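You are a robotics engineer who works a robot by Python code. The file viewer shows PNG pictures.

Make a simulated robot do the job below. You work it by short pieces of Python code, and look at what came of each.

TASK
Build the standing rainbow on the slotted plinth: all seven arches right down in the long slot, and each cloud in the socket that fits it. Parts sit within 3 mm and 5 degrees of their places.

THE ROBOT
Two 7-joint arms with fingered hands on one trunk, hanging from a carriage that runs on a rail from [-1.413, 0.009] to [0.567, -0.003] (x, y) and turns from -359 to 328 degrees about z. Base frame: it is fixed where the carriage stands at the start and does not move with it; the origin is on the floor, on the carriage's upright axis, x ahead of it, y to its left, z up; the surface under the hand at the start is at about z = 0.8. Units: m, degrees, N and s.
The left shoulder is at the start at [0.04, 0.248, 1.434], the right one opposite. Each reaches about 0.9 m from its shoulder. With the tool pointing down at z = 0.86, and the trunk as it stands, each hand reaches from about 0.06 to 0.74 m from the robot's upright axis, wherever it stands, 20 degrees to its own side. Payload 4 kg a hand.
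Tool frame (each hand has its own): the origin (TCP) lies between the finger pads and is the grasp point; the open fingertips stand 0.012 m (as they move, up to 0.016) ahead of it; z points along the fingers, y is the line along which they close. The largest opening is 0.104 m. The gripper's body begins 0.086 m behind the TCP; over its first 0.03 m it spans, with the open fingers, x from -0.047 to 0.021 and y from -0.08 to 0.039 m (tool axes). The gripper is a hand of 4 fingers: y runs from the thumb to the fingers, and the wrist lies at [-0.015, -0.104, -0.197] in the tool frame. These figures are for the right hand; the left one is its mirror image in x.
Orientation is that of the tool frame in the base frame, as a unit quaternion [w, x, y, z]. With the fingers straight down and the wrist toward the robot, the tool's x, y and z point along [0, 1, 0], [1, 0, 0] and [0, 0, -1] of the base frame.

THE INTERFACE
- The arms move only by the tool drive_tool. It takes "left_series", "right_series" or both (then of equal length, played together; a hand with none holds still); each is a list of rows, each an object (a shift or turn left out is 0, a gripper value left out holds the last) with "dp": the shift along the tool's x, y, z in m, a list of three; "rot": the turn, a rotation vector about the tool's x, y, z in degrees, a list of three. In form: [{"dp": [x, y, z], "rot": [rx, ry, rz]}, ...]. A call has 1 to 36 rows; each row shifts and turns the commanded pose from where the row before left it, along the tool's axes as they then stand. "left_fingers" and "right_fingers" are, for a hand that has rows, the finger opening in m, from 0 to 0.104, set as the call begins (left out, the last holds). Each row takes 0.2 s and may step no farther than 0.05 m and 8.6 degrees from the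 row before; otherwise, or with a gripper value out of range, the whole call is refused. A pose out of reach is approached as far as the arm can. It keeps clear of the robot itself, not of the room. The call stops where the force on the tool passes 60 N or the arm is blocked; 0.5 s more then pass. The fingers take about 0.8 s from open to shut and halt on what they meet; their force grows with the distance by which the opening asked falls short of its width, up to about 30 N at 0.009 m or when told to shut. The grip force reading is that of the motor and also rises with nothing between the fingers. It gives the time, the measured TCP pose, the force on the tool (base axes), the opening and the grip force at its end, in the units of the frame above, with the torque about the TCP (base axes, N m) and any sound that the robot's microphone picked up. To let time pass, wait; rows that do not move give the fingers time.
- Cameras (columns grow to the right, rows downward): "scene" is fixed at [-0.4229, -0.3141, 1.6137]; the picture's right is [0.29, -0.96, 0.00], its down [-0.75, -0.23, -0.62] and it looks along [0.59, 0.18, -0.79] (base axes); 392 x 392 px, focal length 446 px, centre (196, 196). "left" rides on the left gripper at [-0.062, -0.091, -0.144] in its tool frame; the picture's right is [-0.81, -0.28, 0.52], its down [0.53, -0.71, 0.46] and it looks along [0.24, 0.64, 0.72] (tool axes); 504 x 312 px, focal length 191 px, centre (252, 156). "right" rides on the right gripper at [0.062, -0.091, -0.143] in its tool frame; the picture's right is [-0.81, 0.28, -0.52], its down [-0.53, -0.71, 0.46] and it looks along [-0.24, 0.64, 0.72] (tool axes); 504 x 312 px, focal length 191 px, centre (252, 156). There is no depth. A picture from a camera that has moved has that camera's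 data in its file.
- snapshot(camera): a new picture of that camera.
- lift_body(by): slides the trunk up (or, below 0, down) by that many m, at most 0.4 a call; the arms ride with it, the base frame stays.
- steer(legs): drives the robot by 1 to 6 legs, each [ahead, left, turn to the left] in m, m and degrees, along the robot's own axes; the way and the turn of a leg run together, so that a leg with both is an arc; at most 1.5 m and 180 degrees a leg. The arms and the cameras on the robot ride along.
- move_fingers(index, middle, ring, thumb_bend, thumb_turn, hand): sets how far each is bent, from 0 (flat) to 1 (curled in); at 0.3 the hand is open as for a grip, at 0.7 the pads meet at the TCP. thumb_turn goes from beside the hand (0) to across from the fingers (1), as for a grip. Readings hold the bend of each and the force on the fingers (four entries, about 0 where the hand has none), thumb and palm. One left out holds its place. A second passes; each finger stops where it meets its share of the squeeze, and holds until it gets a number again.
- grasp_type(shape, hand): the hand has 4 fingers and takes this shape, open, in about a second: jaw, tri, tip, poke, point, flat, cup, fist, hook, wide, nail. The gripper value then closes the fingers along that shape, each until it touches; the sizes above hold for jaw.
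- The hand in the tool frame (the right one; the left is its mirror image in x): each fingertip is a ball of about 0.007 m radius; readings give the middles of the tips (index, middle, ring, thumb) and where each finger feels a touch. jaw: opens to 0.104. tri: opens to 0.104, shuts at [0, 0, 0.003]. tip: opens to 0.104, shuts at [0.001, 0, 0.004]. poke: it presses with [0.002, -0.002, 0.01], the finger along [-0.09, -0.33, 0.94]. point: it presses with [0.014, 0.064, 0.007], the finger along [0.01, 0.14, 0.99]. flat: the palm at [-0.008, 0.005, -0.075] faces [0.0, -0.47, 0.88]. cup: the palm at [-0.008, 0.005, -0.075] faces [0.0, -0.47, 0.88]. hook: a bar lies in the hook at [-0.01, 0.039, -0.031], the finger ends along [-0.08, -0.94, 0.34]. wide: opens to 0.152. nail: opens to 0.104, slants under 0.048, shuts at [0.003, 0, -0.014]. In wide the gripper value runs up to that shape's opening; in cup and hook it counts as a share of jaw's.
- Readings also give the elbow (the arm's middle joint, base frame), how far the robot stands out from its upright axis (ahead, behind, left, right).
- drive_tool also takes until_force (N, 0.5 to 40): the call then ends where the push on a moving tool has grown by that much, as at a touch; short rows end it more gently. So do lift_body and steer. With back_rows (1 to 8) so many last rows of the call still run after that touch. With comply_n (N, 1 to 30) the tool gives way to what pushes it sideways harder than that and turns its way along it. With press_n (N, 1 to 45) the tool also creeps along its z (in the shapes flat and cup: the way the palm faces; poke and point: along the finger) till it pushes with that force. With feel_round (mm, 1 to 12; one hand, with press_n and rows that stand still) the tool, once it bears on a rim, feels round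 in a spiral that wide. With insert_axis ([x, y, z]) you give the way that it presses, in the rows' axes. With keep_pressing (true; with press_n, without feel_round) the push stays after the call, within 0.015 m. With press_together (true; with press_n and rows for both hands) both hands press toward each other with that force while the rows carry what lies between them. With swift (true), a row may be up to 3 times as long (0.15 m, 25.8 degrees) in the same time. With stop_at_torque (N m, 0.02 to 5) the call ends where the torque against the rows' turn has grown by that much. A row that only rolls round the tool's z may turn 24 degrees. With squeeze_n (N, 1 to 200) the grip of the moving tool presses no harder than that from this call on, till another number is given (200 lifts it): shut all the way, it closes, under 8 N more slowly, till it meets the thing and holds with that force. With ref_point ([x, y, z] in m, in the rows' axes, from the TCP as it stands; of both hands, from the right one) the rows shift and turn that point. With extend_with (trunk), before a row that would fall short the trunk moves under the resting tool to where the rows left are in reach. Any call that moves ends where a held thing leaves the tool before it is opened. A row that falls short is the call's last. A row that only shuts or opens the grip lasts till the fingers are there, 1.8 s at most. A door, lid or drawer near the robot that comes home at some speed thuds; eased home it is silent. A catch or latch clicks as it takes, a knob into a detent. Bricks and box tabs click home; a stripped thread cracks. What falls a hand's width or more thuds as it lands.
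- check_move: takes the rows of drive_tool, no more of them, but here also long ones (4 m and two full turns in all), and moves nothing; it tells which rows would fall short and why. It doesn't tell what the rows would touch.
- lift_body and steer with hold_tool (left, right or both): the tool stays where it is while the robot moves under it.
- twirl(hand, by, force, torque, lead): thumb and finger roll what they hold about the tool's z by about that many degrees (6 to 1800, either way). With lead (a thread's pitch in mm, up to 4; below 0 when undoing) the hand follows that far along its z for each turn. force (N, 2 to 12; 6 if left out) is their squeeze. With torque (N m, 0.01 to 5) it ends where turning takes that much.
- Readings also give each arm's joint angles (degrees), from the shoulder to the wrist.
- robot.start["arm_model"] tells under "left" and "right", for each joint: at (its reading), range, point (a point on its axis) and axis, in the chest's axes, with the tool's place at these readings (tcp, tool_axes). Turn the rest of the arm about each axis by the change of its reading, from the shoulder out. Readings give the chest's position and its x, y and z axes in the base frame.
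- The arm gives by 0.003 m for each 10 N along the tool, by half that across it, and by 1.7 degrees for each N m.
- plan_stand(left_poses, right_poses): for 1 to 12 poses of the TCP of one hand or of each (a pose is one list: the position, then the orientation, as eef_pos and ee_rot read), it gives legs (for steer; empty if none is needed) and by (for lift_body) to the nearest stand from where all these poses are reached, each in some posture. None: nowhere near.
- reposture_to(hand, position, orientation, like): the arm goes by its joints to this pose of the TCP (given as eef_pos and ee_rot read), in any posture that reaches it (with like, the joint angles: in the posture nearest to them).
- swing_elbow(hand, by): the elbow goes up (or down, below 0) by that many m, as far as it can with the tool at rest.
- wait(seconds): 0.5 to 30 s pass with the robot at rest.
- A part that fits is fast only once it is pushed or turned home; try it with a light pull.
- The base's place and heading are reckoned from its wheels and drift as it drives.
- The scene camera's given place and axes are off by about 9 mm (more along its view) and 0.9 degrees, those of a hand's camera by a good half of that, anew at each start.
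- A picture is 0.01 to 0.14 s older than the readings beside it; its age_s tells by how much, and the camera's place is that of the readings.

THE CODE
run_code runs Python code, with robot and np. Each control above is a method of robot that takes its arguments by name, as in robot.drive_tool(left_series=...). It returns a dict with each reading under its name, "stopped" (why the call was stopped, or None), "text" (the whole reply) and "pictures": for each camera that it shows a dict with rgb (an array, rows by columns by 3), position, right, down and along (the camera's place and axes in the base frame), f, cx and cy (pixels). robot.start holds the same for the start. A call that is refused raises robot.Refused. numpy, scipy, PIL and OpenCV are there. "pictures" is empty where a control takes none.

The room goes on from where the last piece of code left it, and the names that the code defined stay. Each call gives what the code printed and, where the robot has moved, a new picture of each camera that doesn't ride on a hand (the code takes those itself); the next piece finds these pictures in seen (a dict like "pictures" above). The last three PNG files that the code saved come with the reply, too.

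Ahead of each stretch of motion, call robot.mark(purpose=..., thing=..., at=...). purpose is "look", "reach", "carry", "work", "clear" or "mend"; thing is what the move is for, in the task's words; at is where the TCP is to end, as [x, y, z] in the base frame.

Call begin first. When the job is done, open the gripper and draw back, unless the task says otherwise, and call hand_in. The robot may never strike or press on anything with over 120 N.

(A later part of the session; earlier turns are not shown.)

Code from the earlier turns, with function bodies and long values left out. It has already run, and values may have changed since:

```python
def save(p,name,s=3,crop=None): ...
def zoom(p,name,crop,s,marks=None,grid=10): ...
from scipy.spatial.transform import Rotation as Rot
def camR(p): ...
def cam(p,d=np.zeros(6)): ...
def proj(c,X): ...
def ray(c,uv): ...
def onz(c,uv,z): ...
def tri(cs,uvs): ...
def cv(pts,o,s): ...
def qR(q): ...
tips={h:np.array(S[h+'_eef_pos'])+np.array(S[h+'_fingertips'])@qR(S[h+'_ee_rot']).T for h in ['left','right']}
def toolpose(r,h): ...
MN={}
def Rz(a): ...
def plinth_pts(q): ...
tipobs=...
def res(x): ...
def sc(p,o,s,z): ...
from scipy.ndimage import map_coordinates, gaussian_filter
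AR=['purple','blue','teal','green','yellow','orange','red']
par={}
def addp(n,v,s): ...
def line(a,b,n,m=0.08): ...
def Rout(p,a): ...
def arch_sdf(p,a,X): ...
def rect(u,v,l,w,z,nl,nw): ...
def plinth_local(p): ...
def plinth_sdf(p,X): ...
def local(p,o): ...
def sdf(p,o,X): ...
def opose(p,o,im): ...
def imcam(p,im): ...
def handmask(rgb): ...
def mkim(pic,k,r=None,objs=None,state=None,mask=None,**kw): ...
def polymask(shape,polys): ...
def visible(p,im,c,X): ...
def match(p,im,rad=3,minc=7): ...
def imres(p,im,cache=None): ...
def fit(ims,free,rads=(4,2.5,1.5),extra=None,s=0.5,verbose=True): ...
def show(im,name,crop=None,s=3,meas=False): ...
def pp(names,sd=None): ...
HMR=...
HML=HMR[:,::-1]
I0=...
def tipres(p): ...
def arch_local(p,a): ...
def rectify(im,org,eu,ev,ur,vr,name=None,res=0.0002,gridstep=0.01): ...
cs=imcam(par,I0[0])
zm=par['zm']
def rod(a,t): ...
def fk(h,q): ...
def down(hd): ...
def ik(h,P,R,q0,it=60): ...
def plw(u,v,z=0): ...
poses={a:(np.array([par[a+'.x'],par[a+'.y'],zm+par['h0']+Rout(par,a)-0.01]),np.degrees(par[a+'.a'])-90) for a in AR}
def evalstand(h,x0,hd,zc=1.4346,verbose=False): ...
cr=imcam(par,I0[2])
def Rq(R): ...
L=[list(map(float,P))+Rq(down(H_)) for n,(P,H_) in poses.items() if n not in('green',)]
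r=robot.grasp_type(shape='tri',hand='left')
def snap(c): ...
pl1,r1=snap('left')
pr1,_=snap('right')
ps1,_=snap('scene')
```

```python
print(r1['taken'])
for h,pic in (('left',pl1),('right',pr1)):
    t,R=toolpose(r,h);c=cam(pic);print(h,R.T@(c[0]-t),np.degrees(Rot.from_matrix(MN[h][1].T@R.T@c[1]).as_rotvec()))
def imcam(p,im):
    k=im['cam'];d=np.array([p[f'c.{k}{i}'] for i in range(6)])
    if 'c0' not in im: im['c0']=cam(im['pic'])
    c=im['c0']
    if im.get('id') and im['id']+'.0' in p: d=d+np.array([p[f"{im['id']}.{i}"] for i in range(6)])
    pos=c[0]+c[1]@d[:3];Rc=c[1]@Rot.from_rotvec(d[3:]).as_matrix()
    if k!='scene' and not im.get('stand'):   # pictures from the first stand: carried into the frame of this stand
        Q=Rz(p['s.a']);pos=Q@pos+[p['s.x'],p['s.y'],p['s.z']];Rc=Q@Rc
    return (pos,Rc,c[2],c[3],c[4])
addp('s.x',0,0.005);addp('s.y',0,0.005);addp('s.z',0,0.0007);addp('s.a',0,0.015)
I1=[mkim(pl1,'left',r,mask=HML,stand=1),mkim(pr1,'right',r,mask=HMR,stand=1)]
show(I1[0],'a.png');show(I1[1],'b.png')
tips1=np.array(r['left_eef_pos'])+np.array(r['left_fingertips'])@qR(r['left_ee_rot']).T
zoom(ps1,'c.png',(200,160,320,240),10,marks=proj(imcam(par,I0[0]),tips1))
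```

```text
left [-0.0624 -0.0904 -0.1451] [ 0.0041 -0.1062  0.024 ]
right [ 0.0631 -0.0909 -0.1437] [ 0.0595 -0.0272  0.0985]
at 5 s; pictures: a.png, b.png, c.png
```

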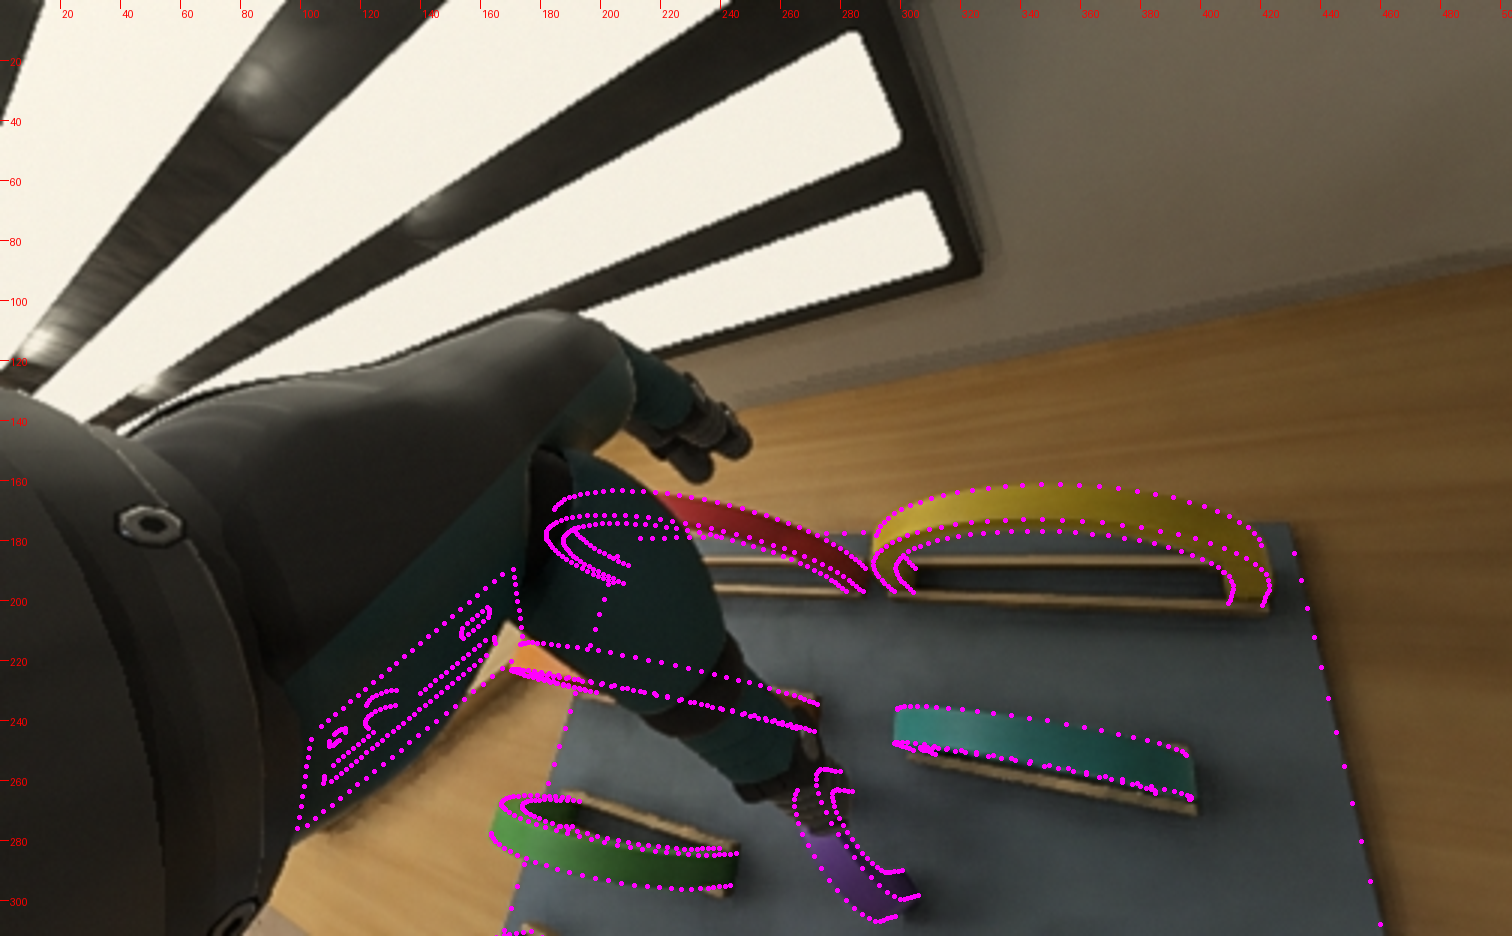

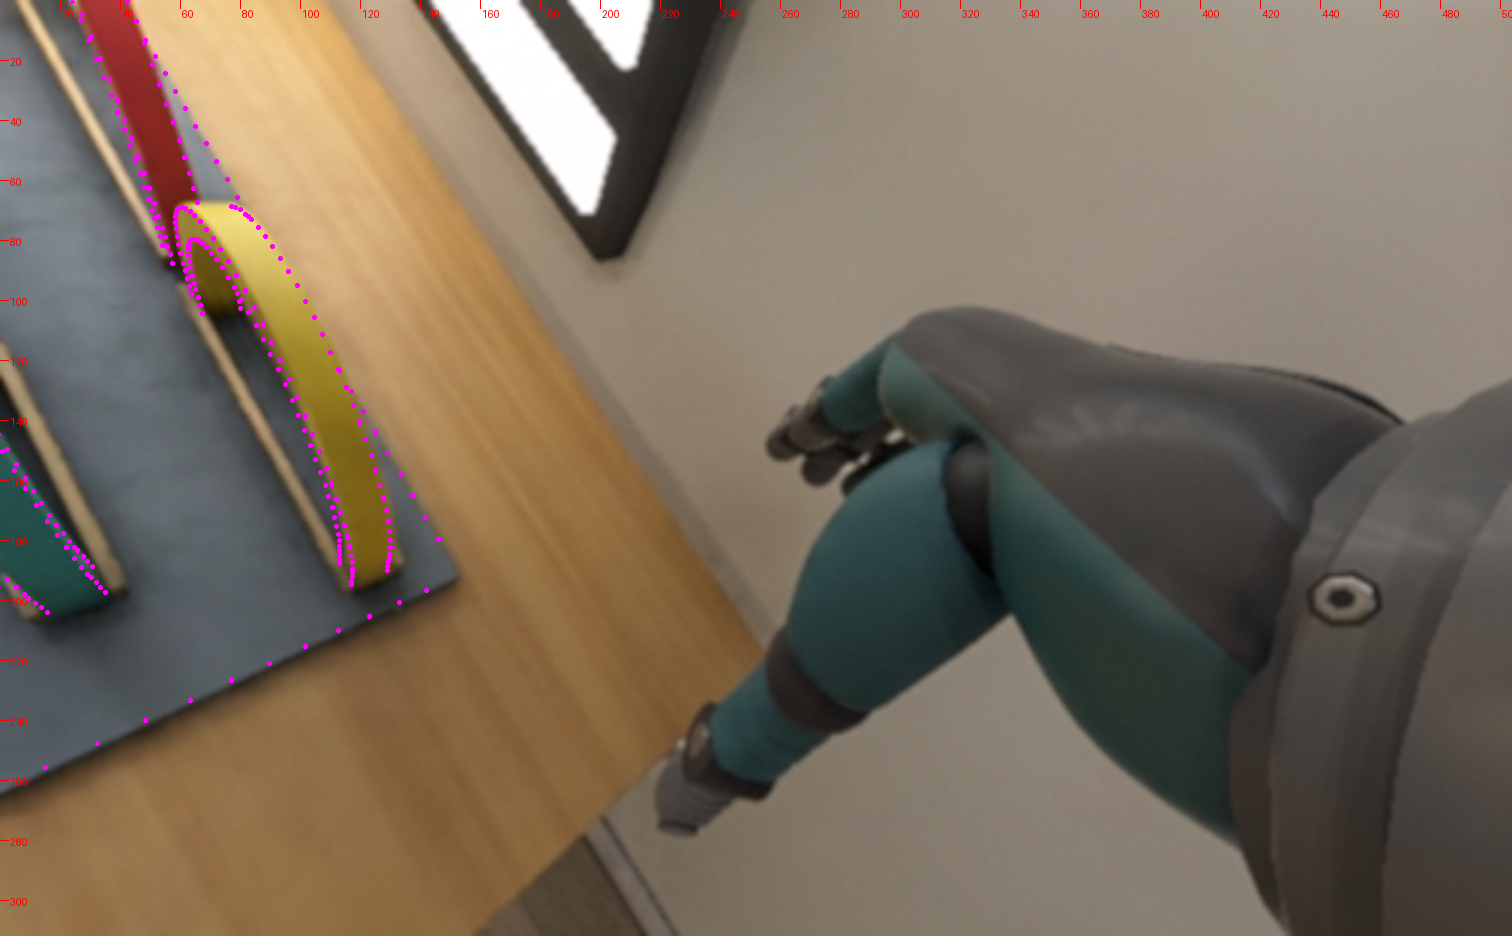

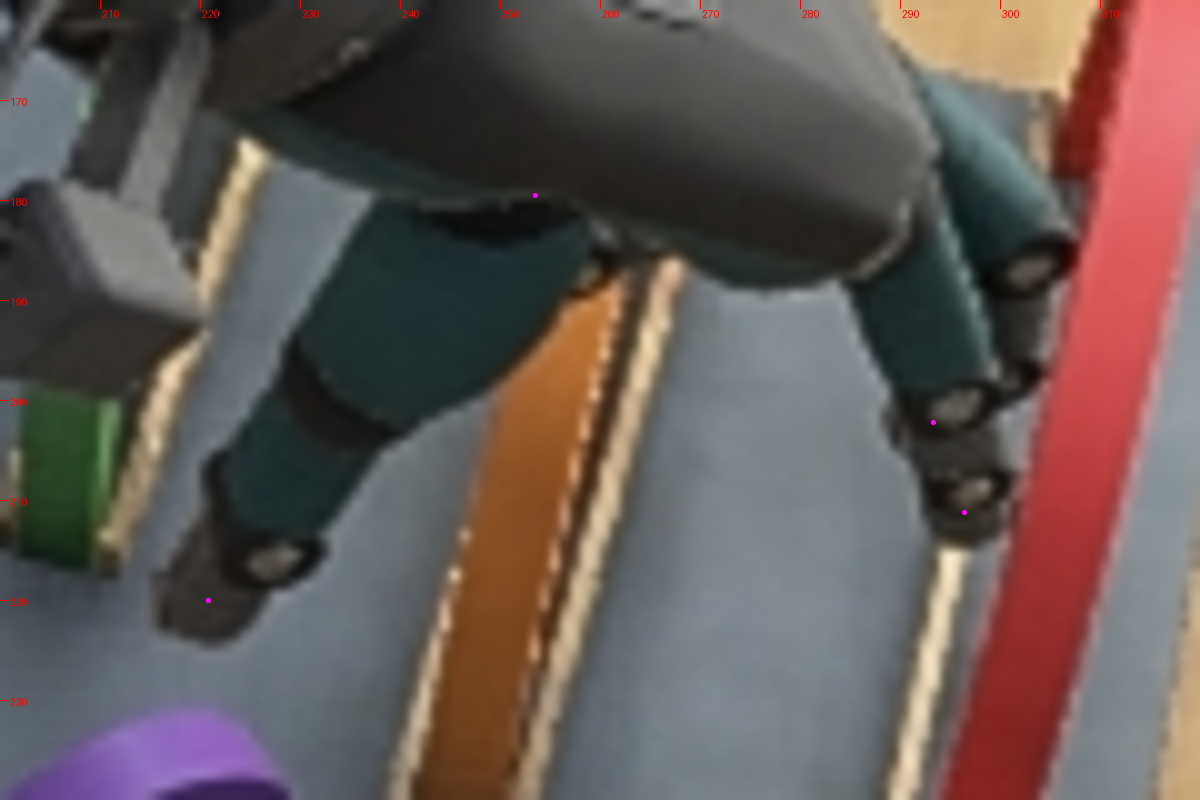

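```python
for k,im in enumerate(I0[1:]+I1):
    im['id']=f'i{k}'
    for i in range(6): addp(f'i{k}.{i}',0,0.0005 if i<3 else 0.001)
def tipres(p):
    out=[]
    for im in I0:
        k=im['cam']
        if k=='scene':
            c=imcam(p,im);Q=Rz(p['s.a'])
            for h,i,uv in tipobs[k]: out.append((proj(c,Q@tips[h][i]+[p['s.x'],p['s.y'],p['s.z']])[0]-uv)/0.7)
            out.append((proj(c,tips1[3])[0]-(220.8,220))/0.7);out.append((proj(c,tips1[0])[0]-(296.5,211))/0.7)
        else:
            c=cam(im['pic'],np.array([p[f'c.{k}{i}'] for i in range(6)]))
            for h,i,uv in tipobs[k]: out.append((proj(c,tips[h][i])[0]-uv)/(0.8 if i<3 else 2))
    return np.concatenate(out)
IMS=I0+I1
sd=fit(IMS,list(par),rads=(2,1.5),extra=tipres)
pp([n for n in par if n[0]!='i'],sd)
from scipy.spatial.transform import Slerp
from scipy.interpolate import CubicSpline
CMD=[np.array(r['left_eef_pos']),down(-61.13)]
LAST=r
def rows_from(poses_,start=None):
    P,R=start or CMD;rows=[]
    for P2,R2 in poses_:
        rows.append(dict(dp=[float(v) for v in R.T@(P2-P)],rot=[float(v) for v in np.degrees(Rot.from_matrix(R.T@R2).as_rotvec())]));P,R=P2,R2
    return rows
def path(wps,R1,vmax=0.04,acc=0.016,rmax=7.5,turn=(0,1),rnd=0.04,start=None,vend=0):
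    """rounded polyline through wps from the commanded pose; the turn is spread over the part `turn` of the way"""
    P0_,R0=start or CMD;pts=[np.array(P0_,float)]+[np.array(w,float) for w in wps];cur=[pts[0]]
    for i in range(1,len(pts)-1):
        a,b,c=pts[i-1],pts[i],pts[i+1];la=np.linalg.norm(b-a);lc=np.linalg.norm(c-b)
        rr=rnd[i-1] if hasattr(rnd,'__len__') else rnd
        p1=b+(a-b)/la*min(rr,la*(0.95 if i==1 else .5));p2=b+(c-b)/lc*min(rr,lc*(0.95 if i==len(pts)-2 else .5))
        for t in np.linspace(0,1,20): cur.append((1-t)**2*p1+2*t*(1-t)*b+t*t*p2)
    cur.append(pts[-1]);cur=np.array(cur);s=np.r_[0,np.cumsum(np.linalg.norm(np.diff(cur,axis=0),axis=1)+1e-9)];L=s[-1]
    rv=Rot.from_matrix(R0.T@R1).as_rotvec();ang=np.degrees(np.linalg.norm(rv))
    def fr(u):
        t=np.clip((u-turn[0])/(turn[1]-turn[0]),0,1);return 0.5*t+0.5*t*t*(3-2*t)
    us=np.linspace(0,1,800);ds=L/799;dth=np.gradient(fr(us))*ang
    v=np.minimum(vmax,rmax*ds/np.maximum(dth,1e-9))
    v=np.minimum(v,np.sqrt(2*acc*us*L+1e-7*0+ (0.1*acc)**2));v=np.minimum(v,np.sqrt(2*acc*(1-us)*L+max(vend,0.1*acc)**2))
    T=np.r_[0,np.cumsum(ds/(0.5*(v[1:]+v[:-1])))];n=max(1,int(np.ceil(T[-1])))
    uu=np.interp(np.arange(1,n+1)/n*T[-1],T,us)
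    return [(np.array([np.interp(u*L,s,cur[:,k]) for k in range(3)]),R0@Rot.from_rotvec(rv*fr(u)).as_matrix()) for u in uu]
def rep(r):
    t,R=toolpose(r,'left')
    print('t',r['time_s'],'stop',r['stopped'],'pos',t,'err mm',np.round((t-CMD[0])*1000,1),'rot err',np.round(np.degrees(Rot.from_matrix(R@CMD[1].T).as_rotvec()),2),'F',r['left_force'],'M',r['left_moment'],'w',r['left_gripper_width'],'g',r['left_grasp_force'],r['left_finger forces'])
    ex=[l for l in r['text'].split('\n') if not l.startswith(('left_','right_','time_s','trunk','robot x','stands','chest'))]
    if ex: print(ex)
def drive(ps,fingers=None,**kw):
    global CMD,LAST
    if fingers is not None: kw['left_fingers']=fingers
    r=robot.drive_tool(left_series=rows_from(ps),**kw);LAST=r
    if r['stopped'] or 'press_n' in kw: CMD=list(toolpose(r,'left'))
    else: CMD=[ps[-1][0].copy(),ps[-1][1].copy()]
    rep(r);return r
def check(ps):
    print(robot.check_move(left_series=rows_from(ps))['text'])
ps=path([(-0.08,-0.12,0.99),(-0.08,-0.089,0.915)],down(-91.5),rnd=0.08)
print(len(ps));check(ps)
```

```text
fit [(1042, 0.41), (409, 0.33), (431, 0.29), (443, 0.46), (208, 0.57)]
zm=0.8073(1.9)  T=0.0177(0.1)  w=0.0140(0.1)  R0=0.0381(0.2)  pitch=0.0158(0.1)  h0=0.0296(0.5)  purple.x=0.0492(1.1)  purple.y=-0.2221(0.7)  purple.a=-0.7883(8.0)  blue.x=0.2565(1.9)  blue.y=-0.0998(1.2)  blue.a=-0.0253(3.5)  teal.x=-0.0478(0.9)  teal.y=-0.2817(0.6)  teal.a=-0.0276(2.9)  green.x=0.2238(1.7)  green.y=-0.1890(0.9)  green.a=-0.0243(2.7)  yellow.x=-0.0607(0.8)  yellow.y=-0.3813(0.7)  yellow.a=-0.0288(2.6)  orange.x=0.2065(1.6)  orange.y=-0.2887(0.8)  orange.a=-0.0245(2.7)  red.x=0.1940(1.6)  red.y=-0.3881(0.9)  red.a=-0.0303(2.7)  mat.x=0.0835(1.2)  mat.y=-0.2352(0.7)  mat.a=-0.0253(2.5)  mat.L=0.5192(2.0)  mat.W=0.3811(1.5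)  pl.x=0.5576(3.0)  pl.y=-0.2358(1.7)  pl.a=0.6465(2.8)  pl.z=0.8344(1.9)  pl.L=0.3406(1.5)  pl.v0=-0.0372(0.2)  pl.v1=0.0734(0.4)  pl.sl=0.2667(1.3)  pl.sw=0.0185(0.3)  pl.au=0.1183(0.7)  pl.av=0.0405(0.4)  pl.al=0.0276(1.0)  pl.aw=0.0132(0.7)  pl.bu=-0.1079(0.6)  pl.bv=0.0402(0.3)  pl.bl=0.0436(0.6)  pl.bw=0.0138(0.5)  pl.H=0.0292(20.0)  pl.hr=0.0234(1.1)  pl.hz=0.0146(1.3)  pl.ht=0.0177(0.4)  c.scene0=0.0023(1.2)  c.scene1=-0.0013(1.1)  c.scene2=0.0090(1.8)  c.scene3=-0.0030(1.2)  c.scene4=0.0168(1.8)  c.scene5=0.0059(2.0)  c.left0=-0.0007(0.6)  c.left1=-0.0016(0.5)  c.left2=0.0020(1.0)  c.left3=-0.0056(1.8)  c.left4=-0.0001(1.6)  c.left5=-0.0126(1.9)  c.right0=0.0018(0.6)  c.right1=-0.0008(0.5)  c.right2=0.0030(1.0)  c.right3=0.0048(1.8)  c.right4=0.0029(1.7)  c.right5=-0.0021(1.9)  s.x=-0.0010(1.5)  s.y=-0.0000(1.2)  s.z=0.0008(0.5)  s.a=0.0016(1.3)
10
every row is in reach
left fingertips at the last pose, as now bent (base frame): [[-0.09, -0.147, 0.912], [-0.072, -0.148, 0.911], [-0.054, -0.082, 0.966], [-0.078, -0.03, 0.913]]
at 5 s; pictures: scene
```

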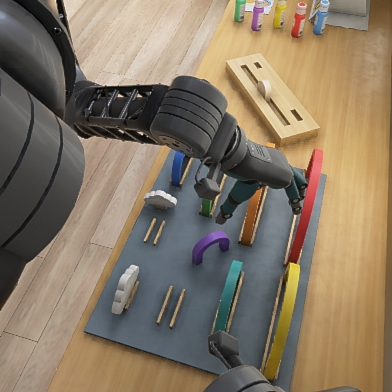

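```python
r=drive(ps,fingers=0.045)
print(r['pictures'].keys(),r['left_fingertips'])
pl2,_=snap('left');save(pl2,'a.png')
t,R=toolpose(r,'left');c=cam(pl2);print(R.T@(c[0]-t))
```

```text
t 7.1 stop None pos [-0.0795 -0.0888  0.917 ] err mm [0.5 0.2 2. ] rot err [0.12 0.11 0.24] F [0.0, 0.4, -0.3] M [0.0, 0.0, 0.0] w 0.0451 g 0.1 [0.0, 0.0, 0.0, 0.0, 0.0, 0.0]
["left joints allow a turn about the tool's z of: [290.0, -90.0]"]
dict_keys([]) [[-0.0089, 0.0303, 0.0045], [0.0084, 0.0291, 0.0046], [0.0255, -0.0074, -0.0554], [0.0008, -0.0312, 0.0031]]
[-0.0616 -0.0909 -0.1422]
at 7 s; pictures: scene, a.png
```

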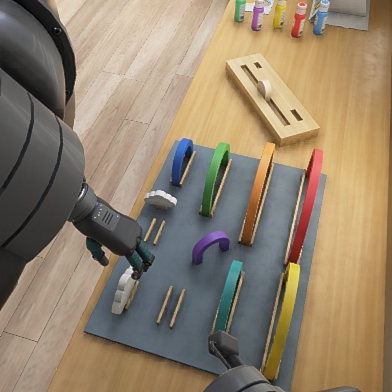

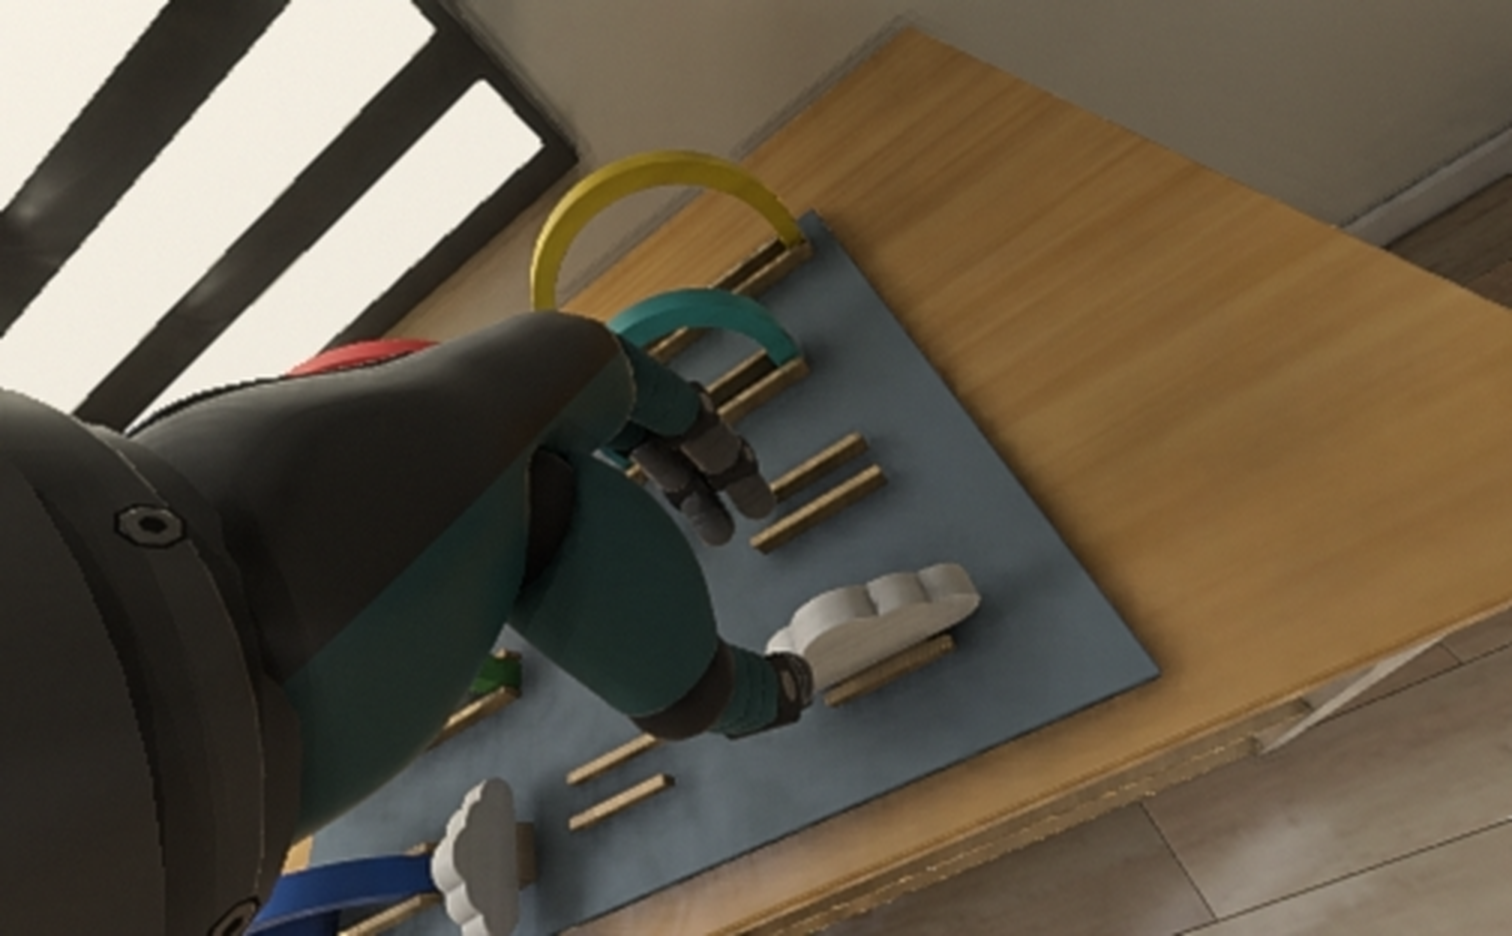

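```python
pl2b,_=snap('left');print(pl2['position'],pl2b['position'],pl2['along'],pl2b['along'],np.abs(pl2['rgb'].astype(float)-pl2b['rgb']).mean())
HM45=polymask((312,504),[[(0,120),(100,112),(180,98),(212,108),(245,132),(263,165),(250,186),(235,190),(245,208),(272,214),(276,240),(240,251),(215,250),(170,215),(103,280),(85,312),(0,312)]])
NIM=[10]
def newim(pic,r,mask,slack=(0.0005,0.001),**kw):
    im=mkim(pic,'left',r,mask=mask,stand=1,**kw);im['id']=f'i{NIM[0]}';NIM[0]+=1;im['cmd']=[CMD[0].copy(),CMD[1].copy()]
    for i in range(6): addp(f"{im['id']}.{i}",0,slack[i//3])
    return im
I2=newim(pl2,r,HM45)
show(I2,'c.png')
a=-0.026
rectify(I2,(-0.080,-0.0815,zm),(np.cos(a),np.sin(a),0),(0,0,1),(-0.07,0.07),(-0.01,0.09),'b.png',res=0.00015)
a=np.radians(-86)
rectify(I2,(0.1315,-0.0855,zm),(np.cos(a),np.sin(a),0),(0,0,1),(-0.06,0.06),(-0.01,0.08),'a.png',res=0.00015)
```

```text
[-0.1388  0.0031  1.0595] [-0.1388  0.0031  1.0595] [ 0.2282 -0.6507 -0.7243] [ 0.2282 -0.6507 -0.7243] 4.264304368471035
at 7 s; pictures: c.png, b.png, a.png
```

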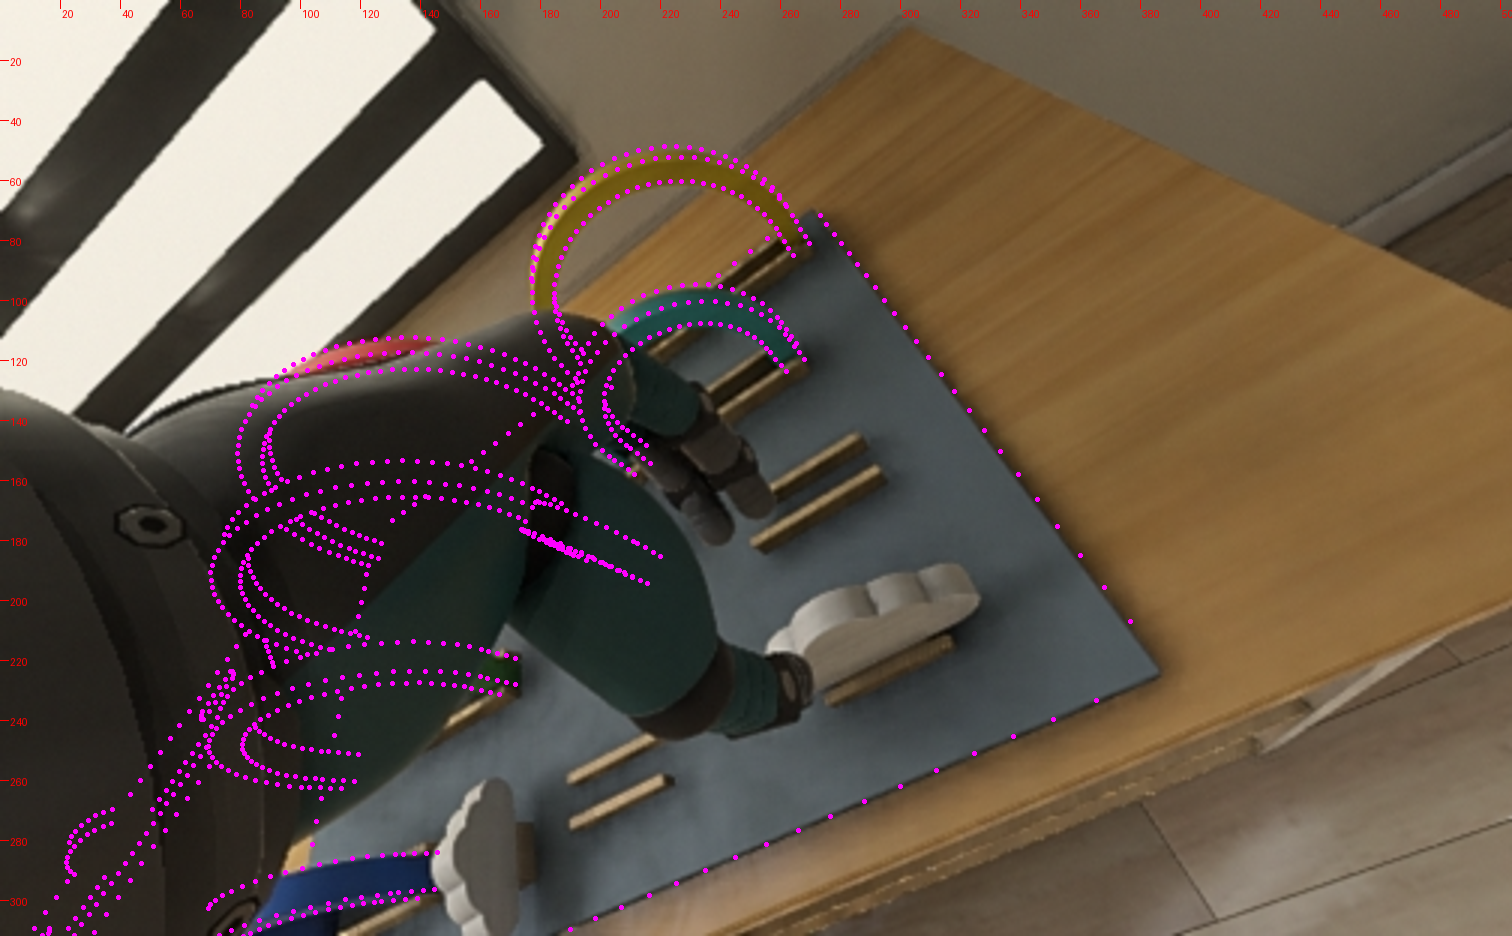

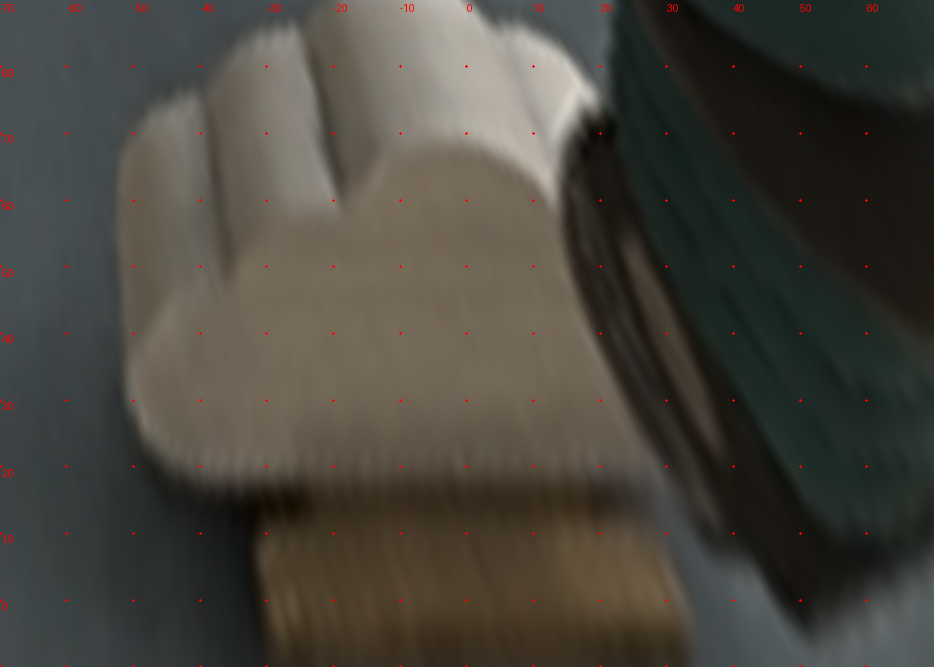

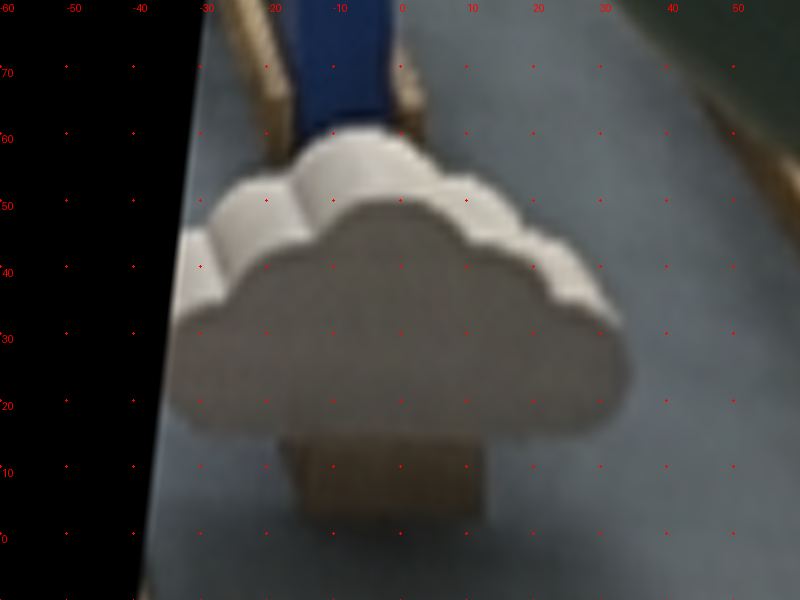

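```python
CL=['small','big']
for n,v,s_ in [('cl.r1',0.29,.03),('cl.u2',0.37,.04),('cl.z2',0.5,.04),('cl.r2',0.34,.04),('cl.z3',0.64,.04),('cl.r3',0.385,.04),('cl.T',0.0135,.002),('cl.tt',0.012,.0015),('cl.th',0.015,.002),
  ('small.W',0.035,.002),('big.W',0.049,.003),('small.tl',0.026,.002),('big.tl',0.042,.002),('small.x',0.1385,.01),('small.y',-0.0845,.01),('small.a',np.radians(-86),.1),('big.x',-0.0815,.01),('big.y',-0.090,.01),('big.a',-0.026,.05)]: addp(n,v,s_)
def circles(p,o):
    W=p[o+'.W'];r1=p['cl.r1']
    return np.array([(1-r1,r1,r1),(p['cl.u2'],p['cl.z2'],p['cl.r2']),(0,p['cl.z3'],p['cl.r3']),(-p['cl.u2'],p['cl.z2'],p['cl.r2']),(r1-1,r1,r1)])*W+[0,p['cl.th'],0]
def cloud_local(p,o):
    cs_=circles(p,o);P=[];Tn=[];rng=[(-75,70,9),(30,85,5),(45,135,8),(95,150,5),(110,255,9)]
    for s in (-1,1):
        v=s*p['cl.T']/2
        for (u,z,rr),(a0,a1,n) in zip(cs_,rng):
            th=np.radians(np.linspace(a0,a1,n));P.append(np.stack([u+rr*np.cos(th),np.full(n,v),z+rr*np.sin(th)],1));Tn.append(np.stack([-np.sin(th),0*th,np.cos(th)],1))
        q,t=line((cs_[0,0],v,p['cl.th']),(cs_[4,0],v,p['cl.th']),12,.02);P.append(q);Tn.append(t)
        tl=p[o+'.tl']/2;v=s*p['cl.tt']/2
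        for e in (-1,1):
            q,t=line((e*tl,v,0),(e*tl,v,p['cl.th']),3,.25);P.append(q);Tn.append(t)
        q,t=line((-tl,v,0),(tl,v,0),6,.15);P.append(q);Tn.append(t)
    return np.vstack(P),np.vstack(Tn)
def cloud_sdf(p,o,X):
    cs_=circles(p,o);u=X[...,0];z=X[...,2]
    d=np.minimum.reduce([np.hypot(u-a,z-b)-rr for a,b,rr in cs_]+[np.maximum.reduce([np.abs(u)-cs_[0,0],p['cl.th']-z,z-cs_[0,1]-0.7*cs_[0,2]]),np.maximum.reduce([np.abs(u)-cs_[1,0],p['cl.th']-z,z-cs_[1,1]])])
    d=np.maximum(d,np.abs(X[...,1])-p['cl.T']/2)
    return np.minimum(d,np.maximum.reduce([np.abs(u)-p[o+'.tl']/2,np.abs(X[...,1])-p['cl.tt']/2,-z,z-p['cl.th']]))
_local0,_sdf0=local,sdf
def local(p,o): return cloud_local(p,o) if o in CL else _local0(p,o)
def sdf(p,o,X): return cloud_sdf(p,o,X) if o in CL else _sdf0(p,o,X)
import inspect
_match0=match
def match(p,im,rad=3,minc=None):
    _match0(p,im,rad,minc or im.get('minc',7))
    if 'big' in im['M'] and im['state'].get('big','home')=='home':
        i,tg,n=im['M']['big'];k=local(p,'big')[0][i,2]>p['cl.th']+0.002;im['M']['big']=(i[k],tg[k],n[k])
def snapn(c,n=4):
    ps_=[snap(c)[0] for _ in range(n)];p=dict(ps_[-1]);p['rgb']=np.mean([q['rgb'].astype(float) for q in ps_],0);return p
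ALL=AR+CL+['pl','mat']
I2['pic']=snapn('left');I2['sm']=np.stack([gaussian_filter(I2['pic']['rgb'][...,i],0.6) for i in range(3)],2);I2['minc']=4
IMS=I0+I1+[I2]
for im in IMS: im['objs']=list(ALL)
sd=fit([I0[0],I2],[n for n in par if n.split('.')[0] in CL+['i10']],rads=(3,2))
sd=fit(IMS,list(par),rads=(2,1.5),extra=tipres)
pp([n for n in par if n[0]!='i' or n.startswith('i10')],sd)
show(I2,'a.png',(130,170,340,312),7);show(I0[0],'b.png',(100,180,190,325),8)
```

```text
fit [(1196, 0.43), (342, 0.51)]
fit [(1187, 0.4), (410, 0.34), (432, 0.29), (443, 0.46), (207, 0.54), (335, 0.34)]
zm=0.8063(1.1)  T=0.0177(0.1)  w=0.0140(0.1)  R0=0.0382(0.2)  pitch=0.0158(0.1)  h0=0.0294(0.3)  purple.x=0.0504(0.7)  purple.y=-0.2224(0.6)  purple.a=-0.7886(7.8)  blue.x=0.2584(1.0)  blue.y=-0.1004(0.8)  blue.a=-0.0273(3.0)  teal.x=-0.0472(0.6)  teal.y=-0.2820(0.5)  teal.a=-0.0298(2.4)  green.x=0.2254(0.9)  green.y=-0.1897(0.7)  green.a=-0.0268(2.2)  yellow.x=-0.0602(0.6)  yellow.y=-0.3817(0.6)  yellow.a=-0.0307(2.1)  orange.x=0.2078(0.9)  orange.y=-0.2895(0.7)  orange.a=-0.0271(2.2)  red.x=0.1950(1.0)  red.y=-0.3891(0.7)  red.a=-0.0327(2.2)  mat.x=0.0848(0.7)  mat.y=-0.2355(0.6)  mat.a=-0.0286(2.0)  mat.L=0.5201(1.1)  mat.W=0.3822(0.8)  pl.x=0.5599(1.6)  pl.y=-0.2374(1.3)  pl.a=0.6438(2.3)  pl.z=0.8332(1.2)  pl.L=0.3414(1.0)  pl.v0=-0.0373(0.2)  pl.v1=0.0736(0.3)  pl.sl=0.2673(1.0)  pl.sw=0.0185(0.2)  pl.au=0.1186(0.6)  pl.av=0.0405(0.4)  pl.al=0.0277(1.0)  pl.aw=0.0133(0.7)  pl.bu=-0.1082(0.5)  pl.bv=0.0403(0.3)  pl.bl=0.0437(0.6)  pl.bw=0.0138(0.5)  pl.H=0.0292(20.0)  pl.hr=0.0234(1.1)  pl.hz=0.0147(1.3)  pl.ht=0.0177(0.4)  c.scene0=0.0020(1.1)  c.scene1=-0.0016(1.0)  c.scene2=0.0090(1.3)  c.scene3=-0.0027(1.1)  c.scene4=0.0181(1.5)  c.scene5=0.0079(1.6)  c.left0=-0.0007(0.5)  c.left1=-0.0017(0.5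)  c.left2=0.0021(0.8)  c.left3=-0.0047(1.3)  c.left4=0.0001(1.3)  c.left5=-0.0113(1.6)  c.right0=0.0015(0.6)  c.right1=-0.0008(0.5)  c.right2=0.0032(0.9)  c.right3=0.0039(1.7)  c.right4=0.0038(1.5)  c.right5=-0.0004(1.6)  s.x=0.0005(1.0)  s.y=-0.0008(1.0)  s.z=0.0006(0.4)  s.a=0.0009(1.2)  i10.0=0.0001(0.4)  i10.1=-0.0005(0.5)  i10.2=-0.0006(0.4)  i10.3=-0.0001(0.9)  i10.4=-0.0001(0.9)  i10.5=-0.0008(0.8)  cl.r1=0.2953(7.6)  cl.u2=0.3688(17.3)  cl.z2=0.5009(23.9)  cl.r2=0.3372(25.8)  cl.z3=0.6568(23.1)  cl.r3=0.3818(19.7)  cl.T=0.0137(0.2)  cl.tt=0.0088(0.9)  cl.th=0.0138(0.5)  small.W=0.0353(0.2)  big.W=0.0493(0.3)  small.tl=0.0291(0.5)  big.tl=0.0420(2.0)  small.x=0.1397(0.8)  small.y=-0.0853(0.7)  small.a=-1.5138(7.0)  big.x=-0.0821(0.7)  big.y=-0.0904(0.6)  big.a=-0.0297(4.3)
at 7 s; pictures: a.png, b.png
```

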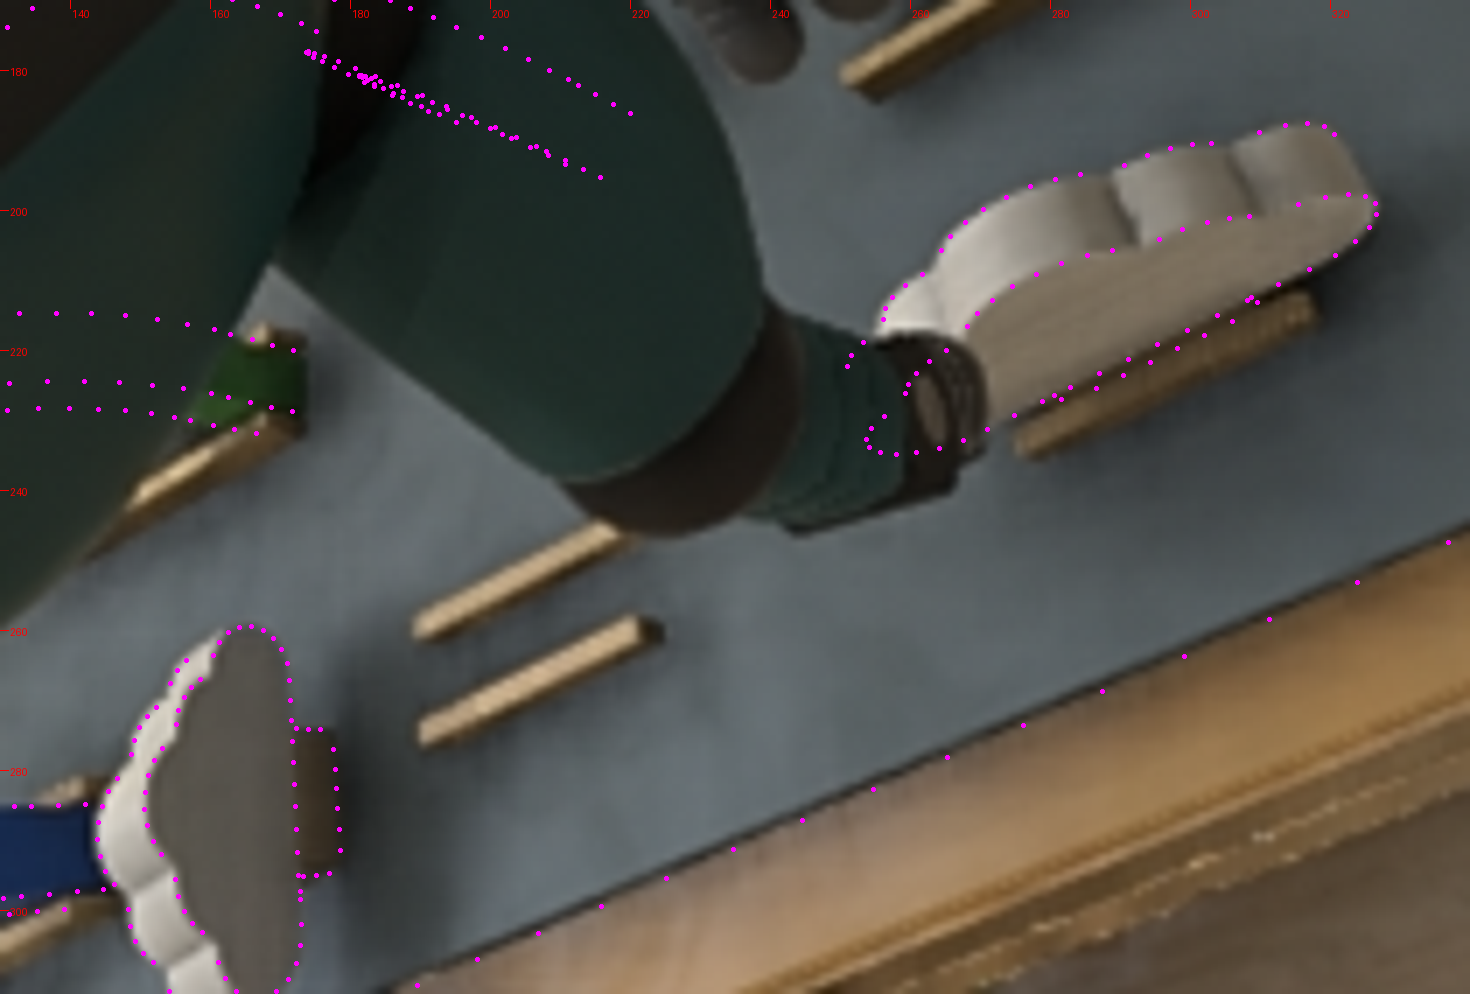

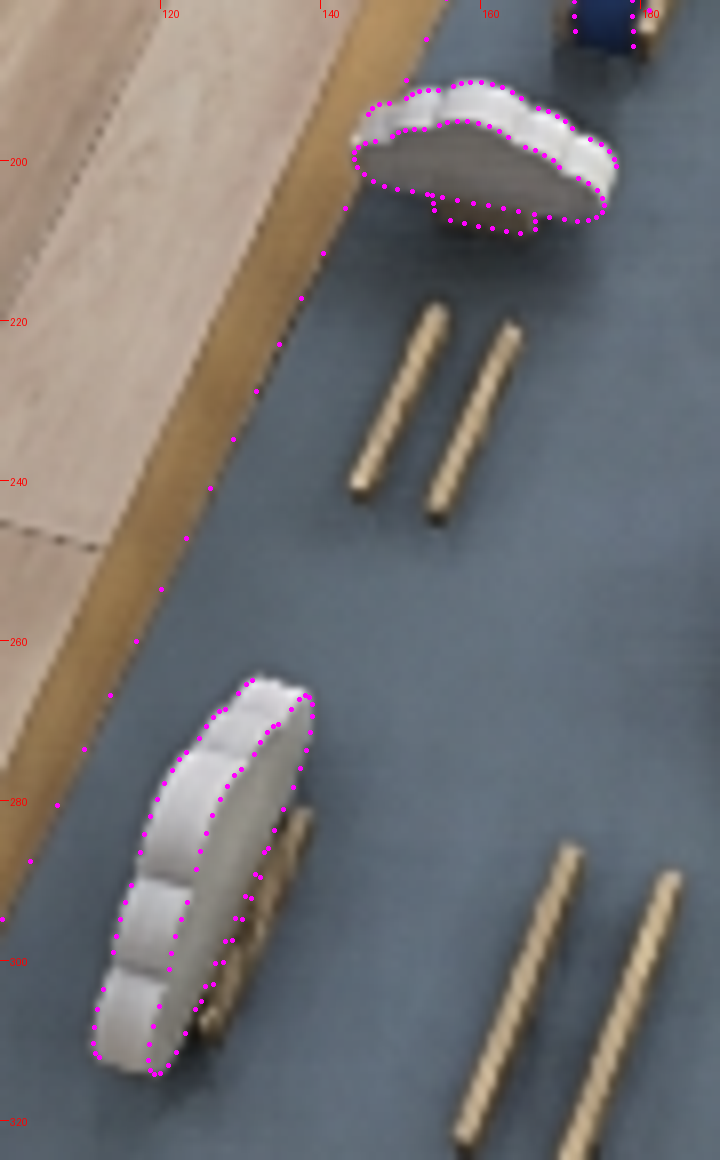

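```python
G=np.array([par['big.x'],par['big.y'],0.856])
robot.mark(purpose='reach',thing='large cloud',at=G.tolist())
r=drive(path([G],down(np.degrees(par['big.a'])-90),acc=0.012))
r=drive([tuple(CMD)],fingers=0.0,squeeze_n=15)
print(r['left_fingertips'],r['left_bend'])
print(r['text'])
pl3=snapn('left');zoom(pl3,'a.png',(150,100,400,312),5)
t,R=toolpose(r,'left');c=cam(pl3);print(R.T@(c[0]-t),CMD[1].T@(c[0]-CMD[0]))
```

```text
t 8.5 stop None pos [-0.0831 -0.0906  0.8545] err mm [-1.  -0.2 -1.5] rot err [0.   0.11 0.1 ] F [-0.6, 0.2, 0.4] M [0.01, 0.02, -0.03] w 0.0451 g 0.0 [0.1, 0.1, 0.0, 0.1, 0.0, 0.0]
["left joints allow a turn about the tool's z of: [230.0, -90.0]"]
t 10.4 stop None pos [-0.0828 -0.0909  0.8544] err mm [-0.7 -0.5 -1.6] rot err [0.   0.11 0.1 ] F [-0.2, -0.1, 0.2] M [0.01, -0.01, 0.01] w 0.0093 g 15.0 [7.3, 4.8, 0.1, 0.0, 11.7, 0.0]
["left joints allow a turn about the tool's z of: [230.0, -90.0]"]
[[-0.0084, 0.0091, 0.0037], [0.0097, 0.0101, 0.0021], [0.0254, -0.0064, -0.0582], [-0.0001, -0.0154, 0.0026]] [0.67, 0.68, 0.96, 0.64, 1.0]
time_s: 10.4
left_eef_pos: [-0.0828, -0.0909, 0.8544]
left_ee_rot: [0.0, 1.0, -0.014, -0.001]
left_force: [-0.2, -0.1, 0.2]
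left_mean force: [0.02, -0.12, 0.2]
left_moment: [0.01, -0.01, 0.01]
left_gripper_width: 0.0093
left_grasp_force: 15.0
left_shape: tri
left_bend: [0.67, 0.68, 0.96, 0.64, 1.0]
left_finger forces: [7.3, 4.8, 0.1, 0.0, 11.7, 0.0]
left_fingertips: [[-0.0084, 0.0091, 0.0037], [0.0097, 0.0101, 0.0021], [0.0254, -0.0064, -0.0582], [-0.0001, -0.0154, 0.0026]]
left_touch: [[-0.0088, 0.0049, 0.0053], [0.0092, 0.0046, 0.0043], -, [-0.0002, -0.0093, 0.0018]]
left_joint angles: [-15.8, 28.4, -78.9, 110.2, -43.6, -59.1, 63.6]
left_elbow: [0.2102, 0.213, 1.1456]
right_eef_pos: [-0.2776, -0.4236, 1.0379]
right_ee_rot: [0.0, 0.968, 0.25, 0.0]
right_force: [0.8, 0.7, 0.9]
right_mean force: [0.08, -0.16, 0.09]
right_moment: [-0.02, 0.02, 0.01]
right_gripper_width: 0.1037
right_grasp_force: 0.0
right_shape: jaw
right_bend: [0.3, 0.3, 0.3, 0.3, 0.97]
right_finger forces: [0.0, 0.0, 0.0, 0.0, 0.0, 0.0]
right_fingertips: [[0.0067, 0.0581, 0.0025], [-0.0105, 0.0597, 0.0041], [-0.028, 0.0591, 0.0004], [0.0004, -0.0591, 0.002]]
right_joint angles: [-61.2, 41.8, 24.9, 142.8, 25.9, -49.3, 26.7]
right_elbow: [-0.5861, -0.0983, 1.2971]
left joints allow a turn about the tool's z of: [230.0, -90.0]
trunk travel left (down, up): [-0.556, 0.207]
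robot x, y, heading: [-0.1043, 0.0027, -61.1]
stands out: [0.362, 0.227, 0.443, 0.555]
chest position: [-0.0999, -0.0006, 1.4356]
chest axes: [[0.4829, -0.8757, 0.0001], [0.8757, 0.4829, -0.0001], [0.0, 0.0001, 1.0]]
[-0.062  -0.0905 -0.1457] [-0.0626 -0.0899 -0.1442]
at 10 s; pictures: scene, a.png
```

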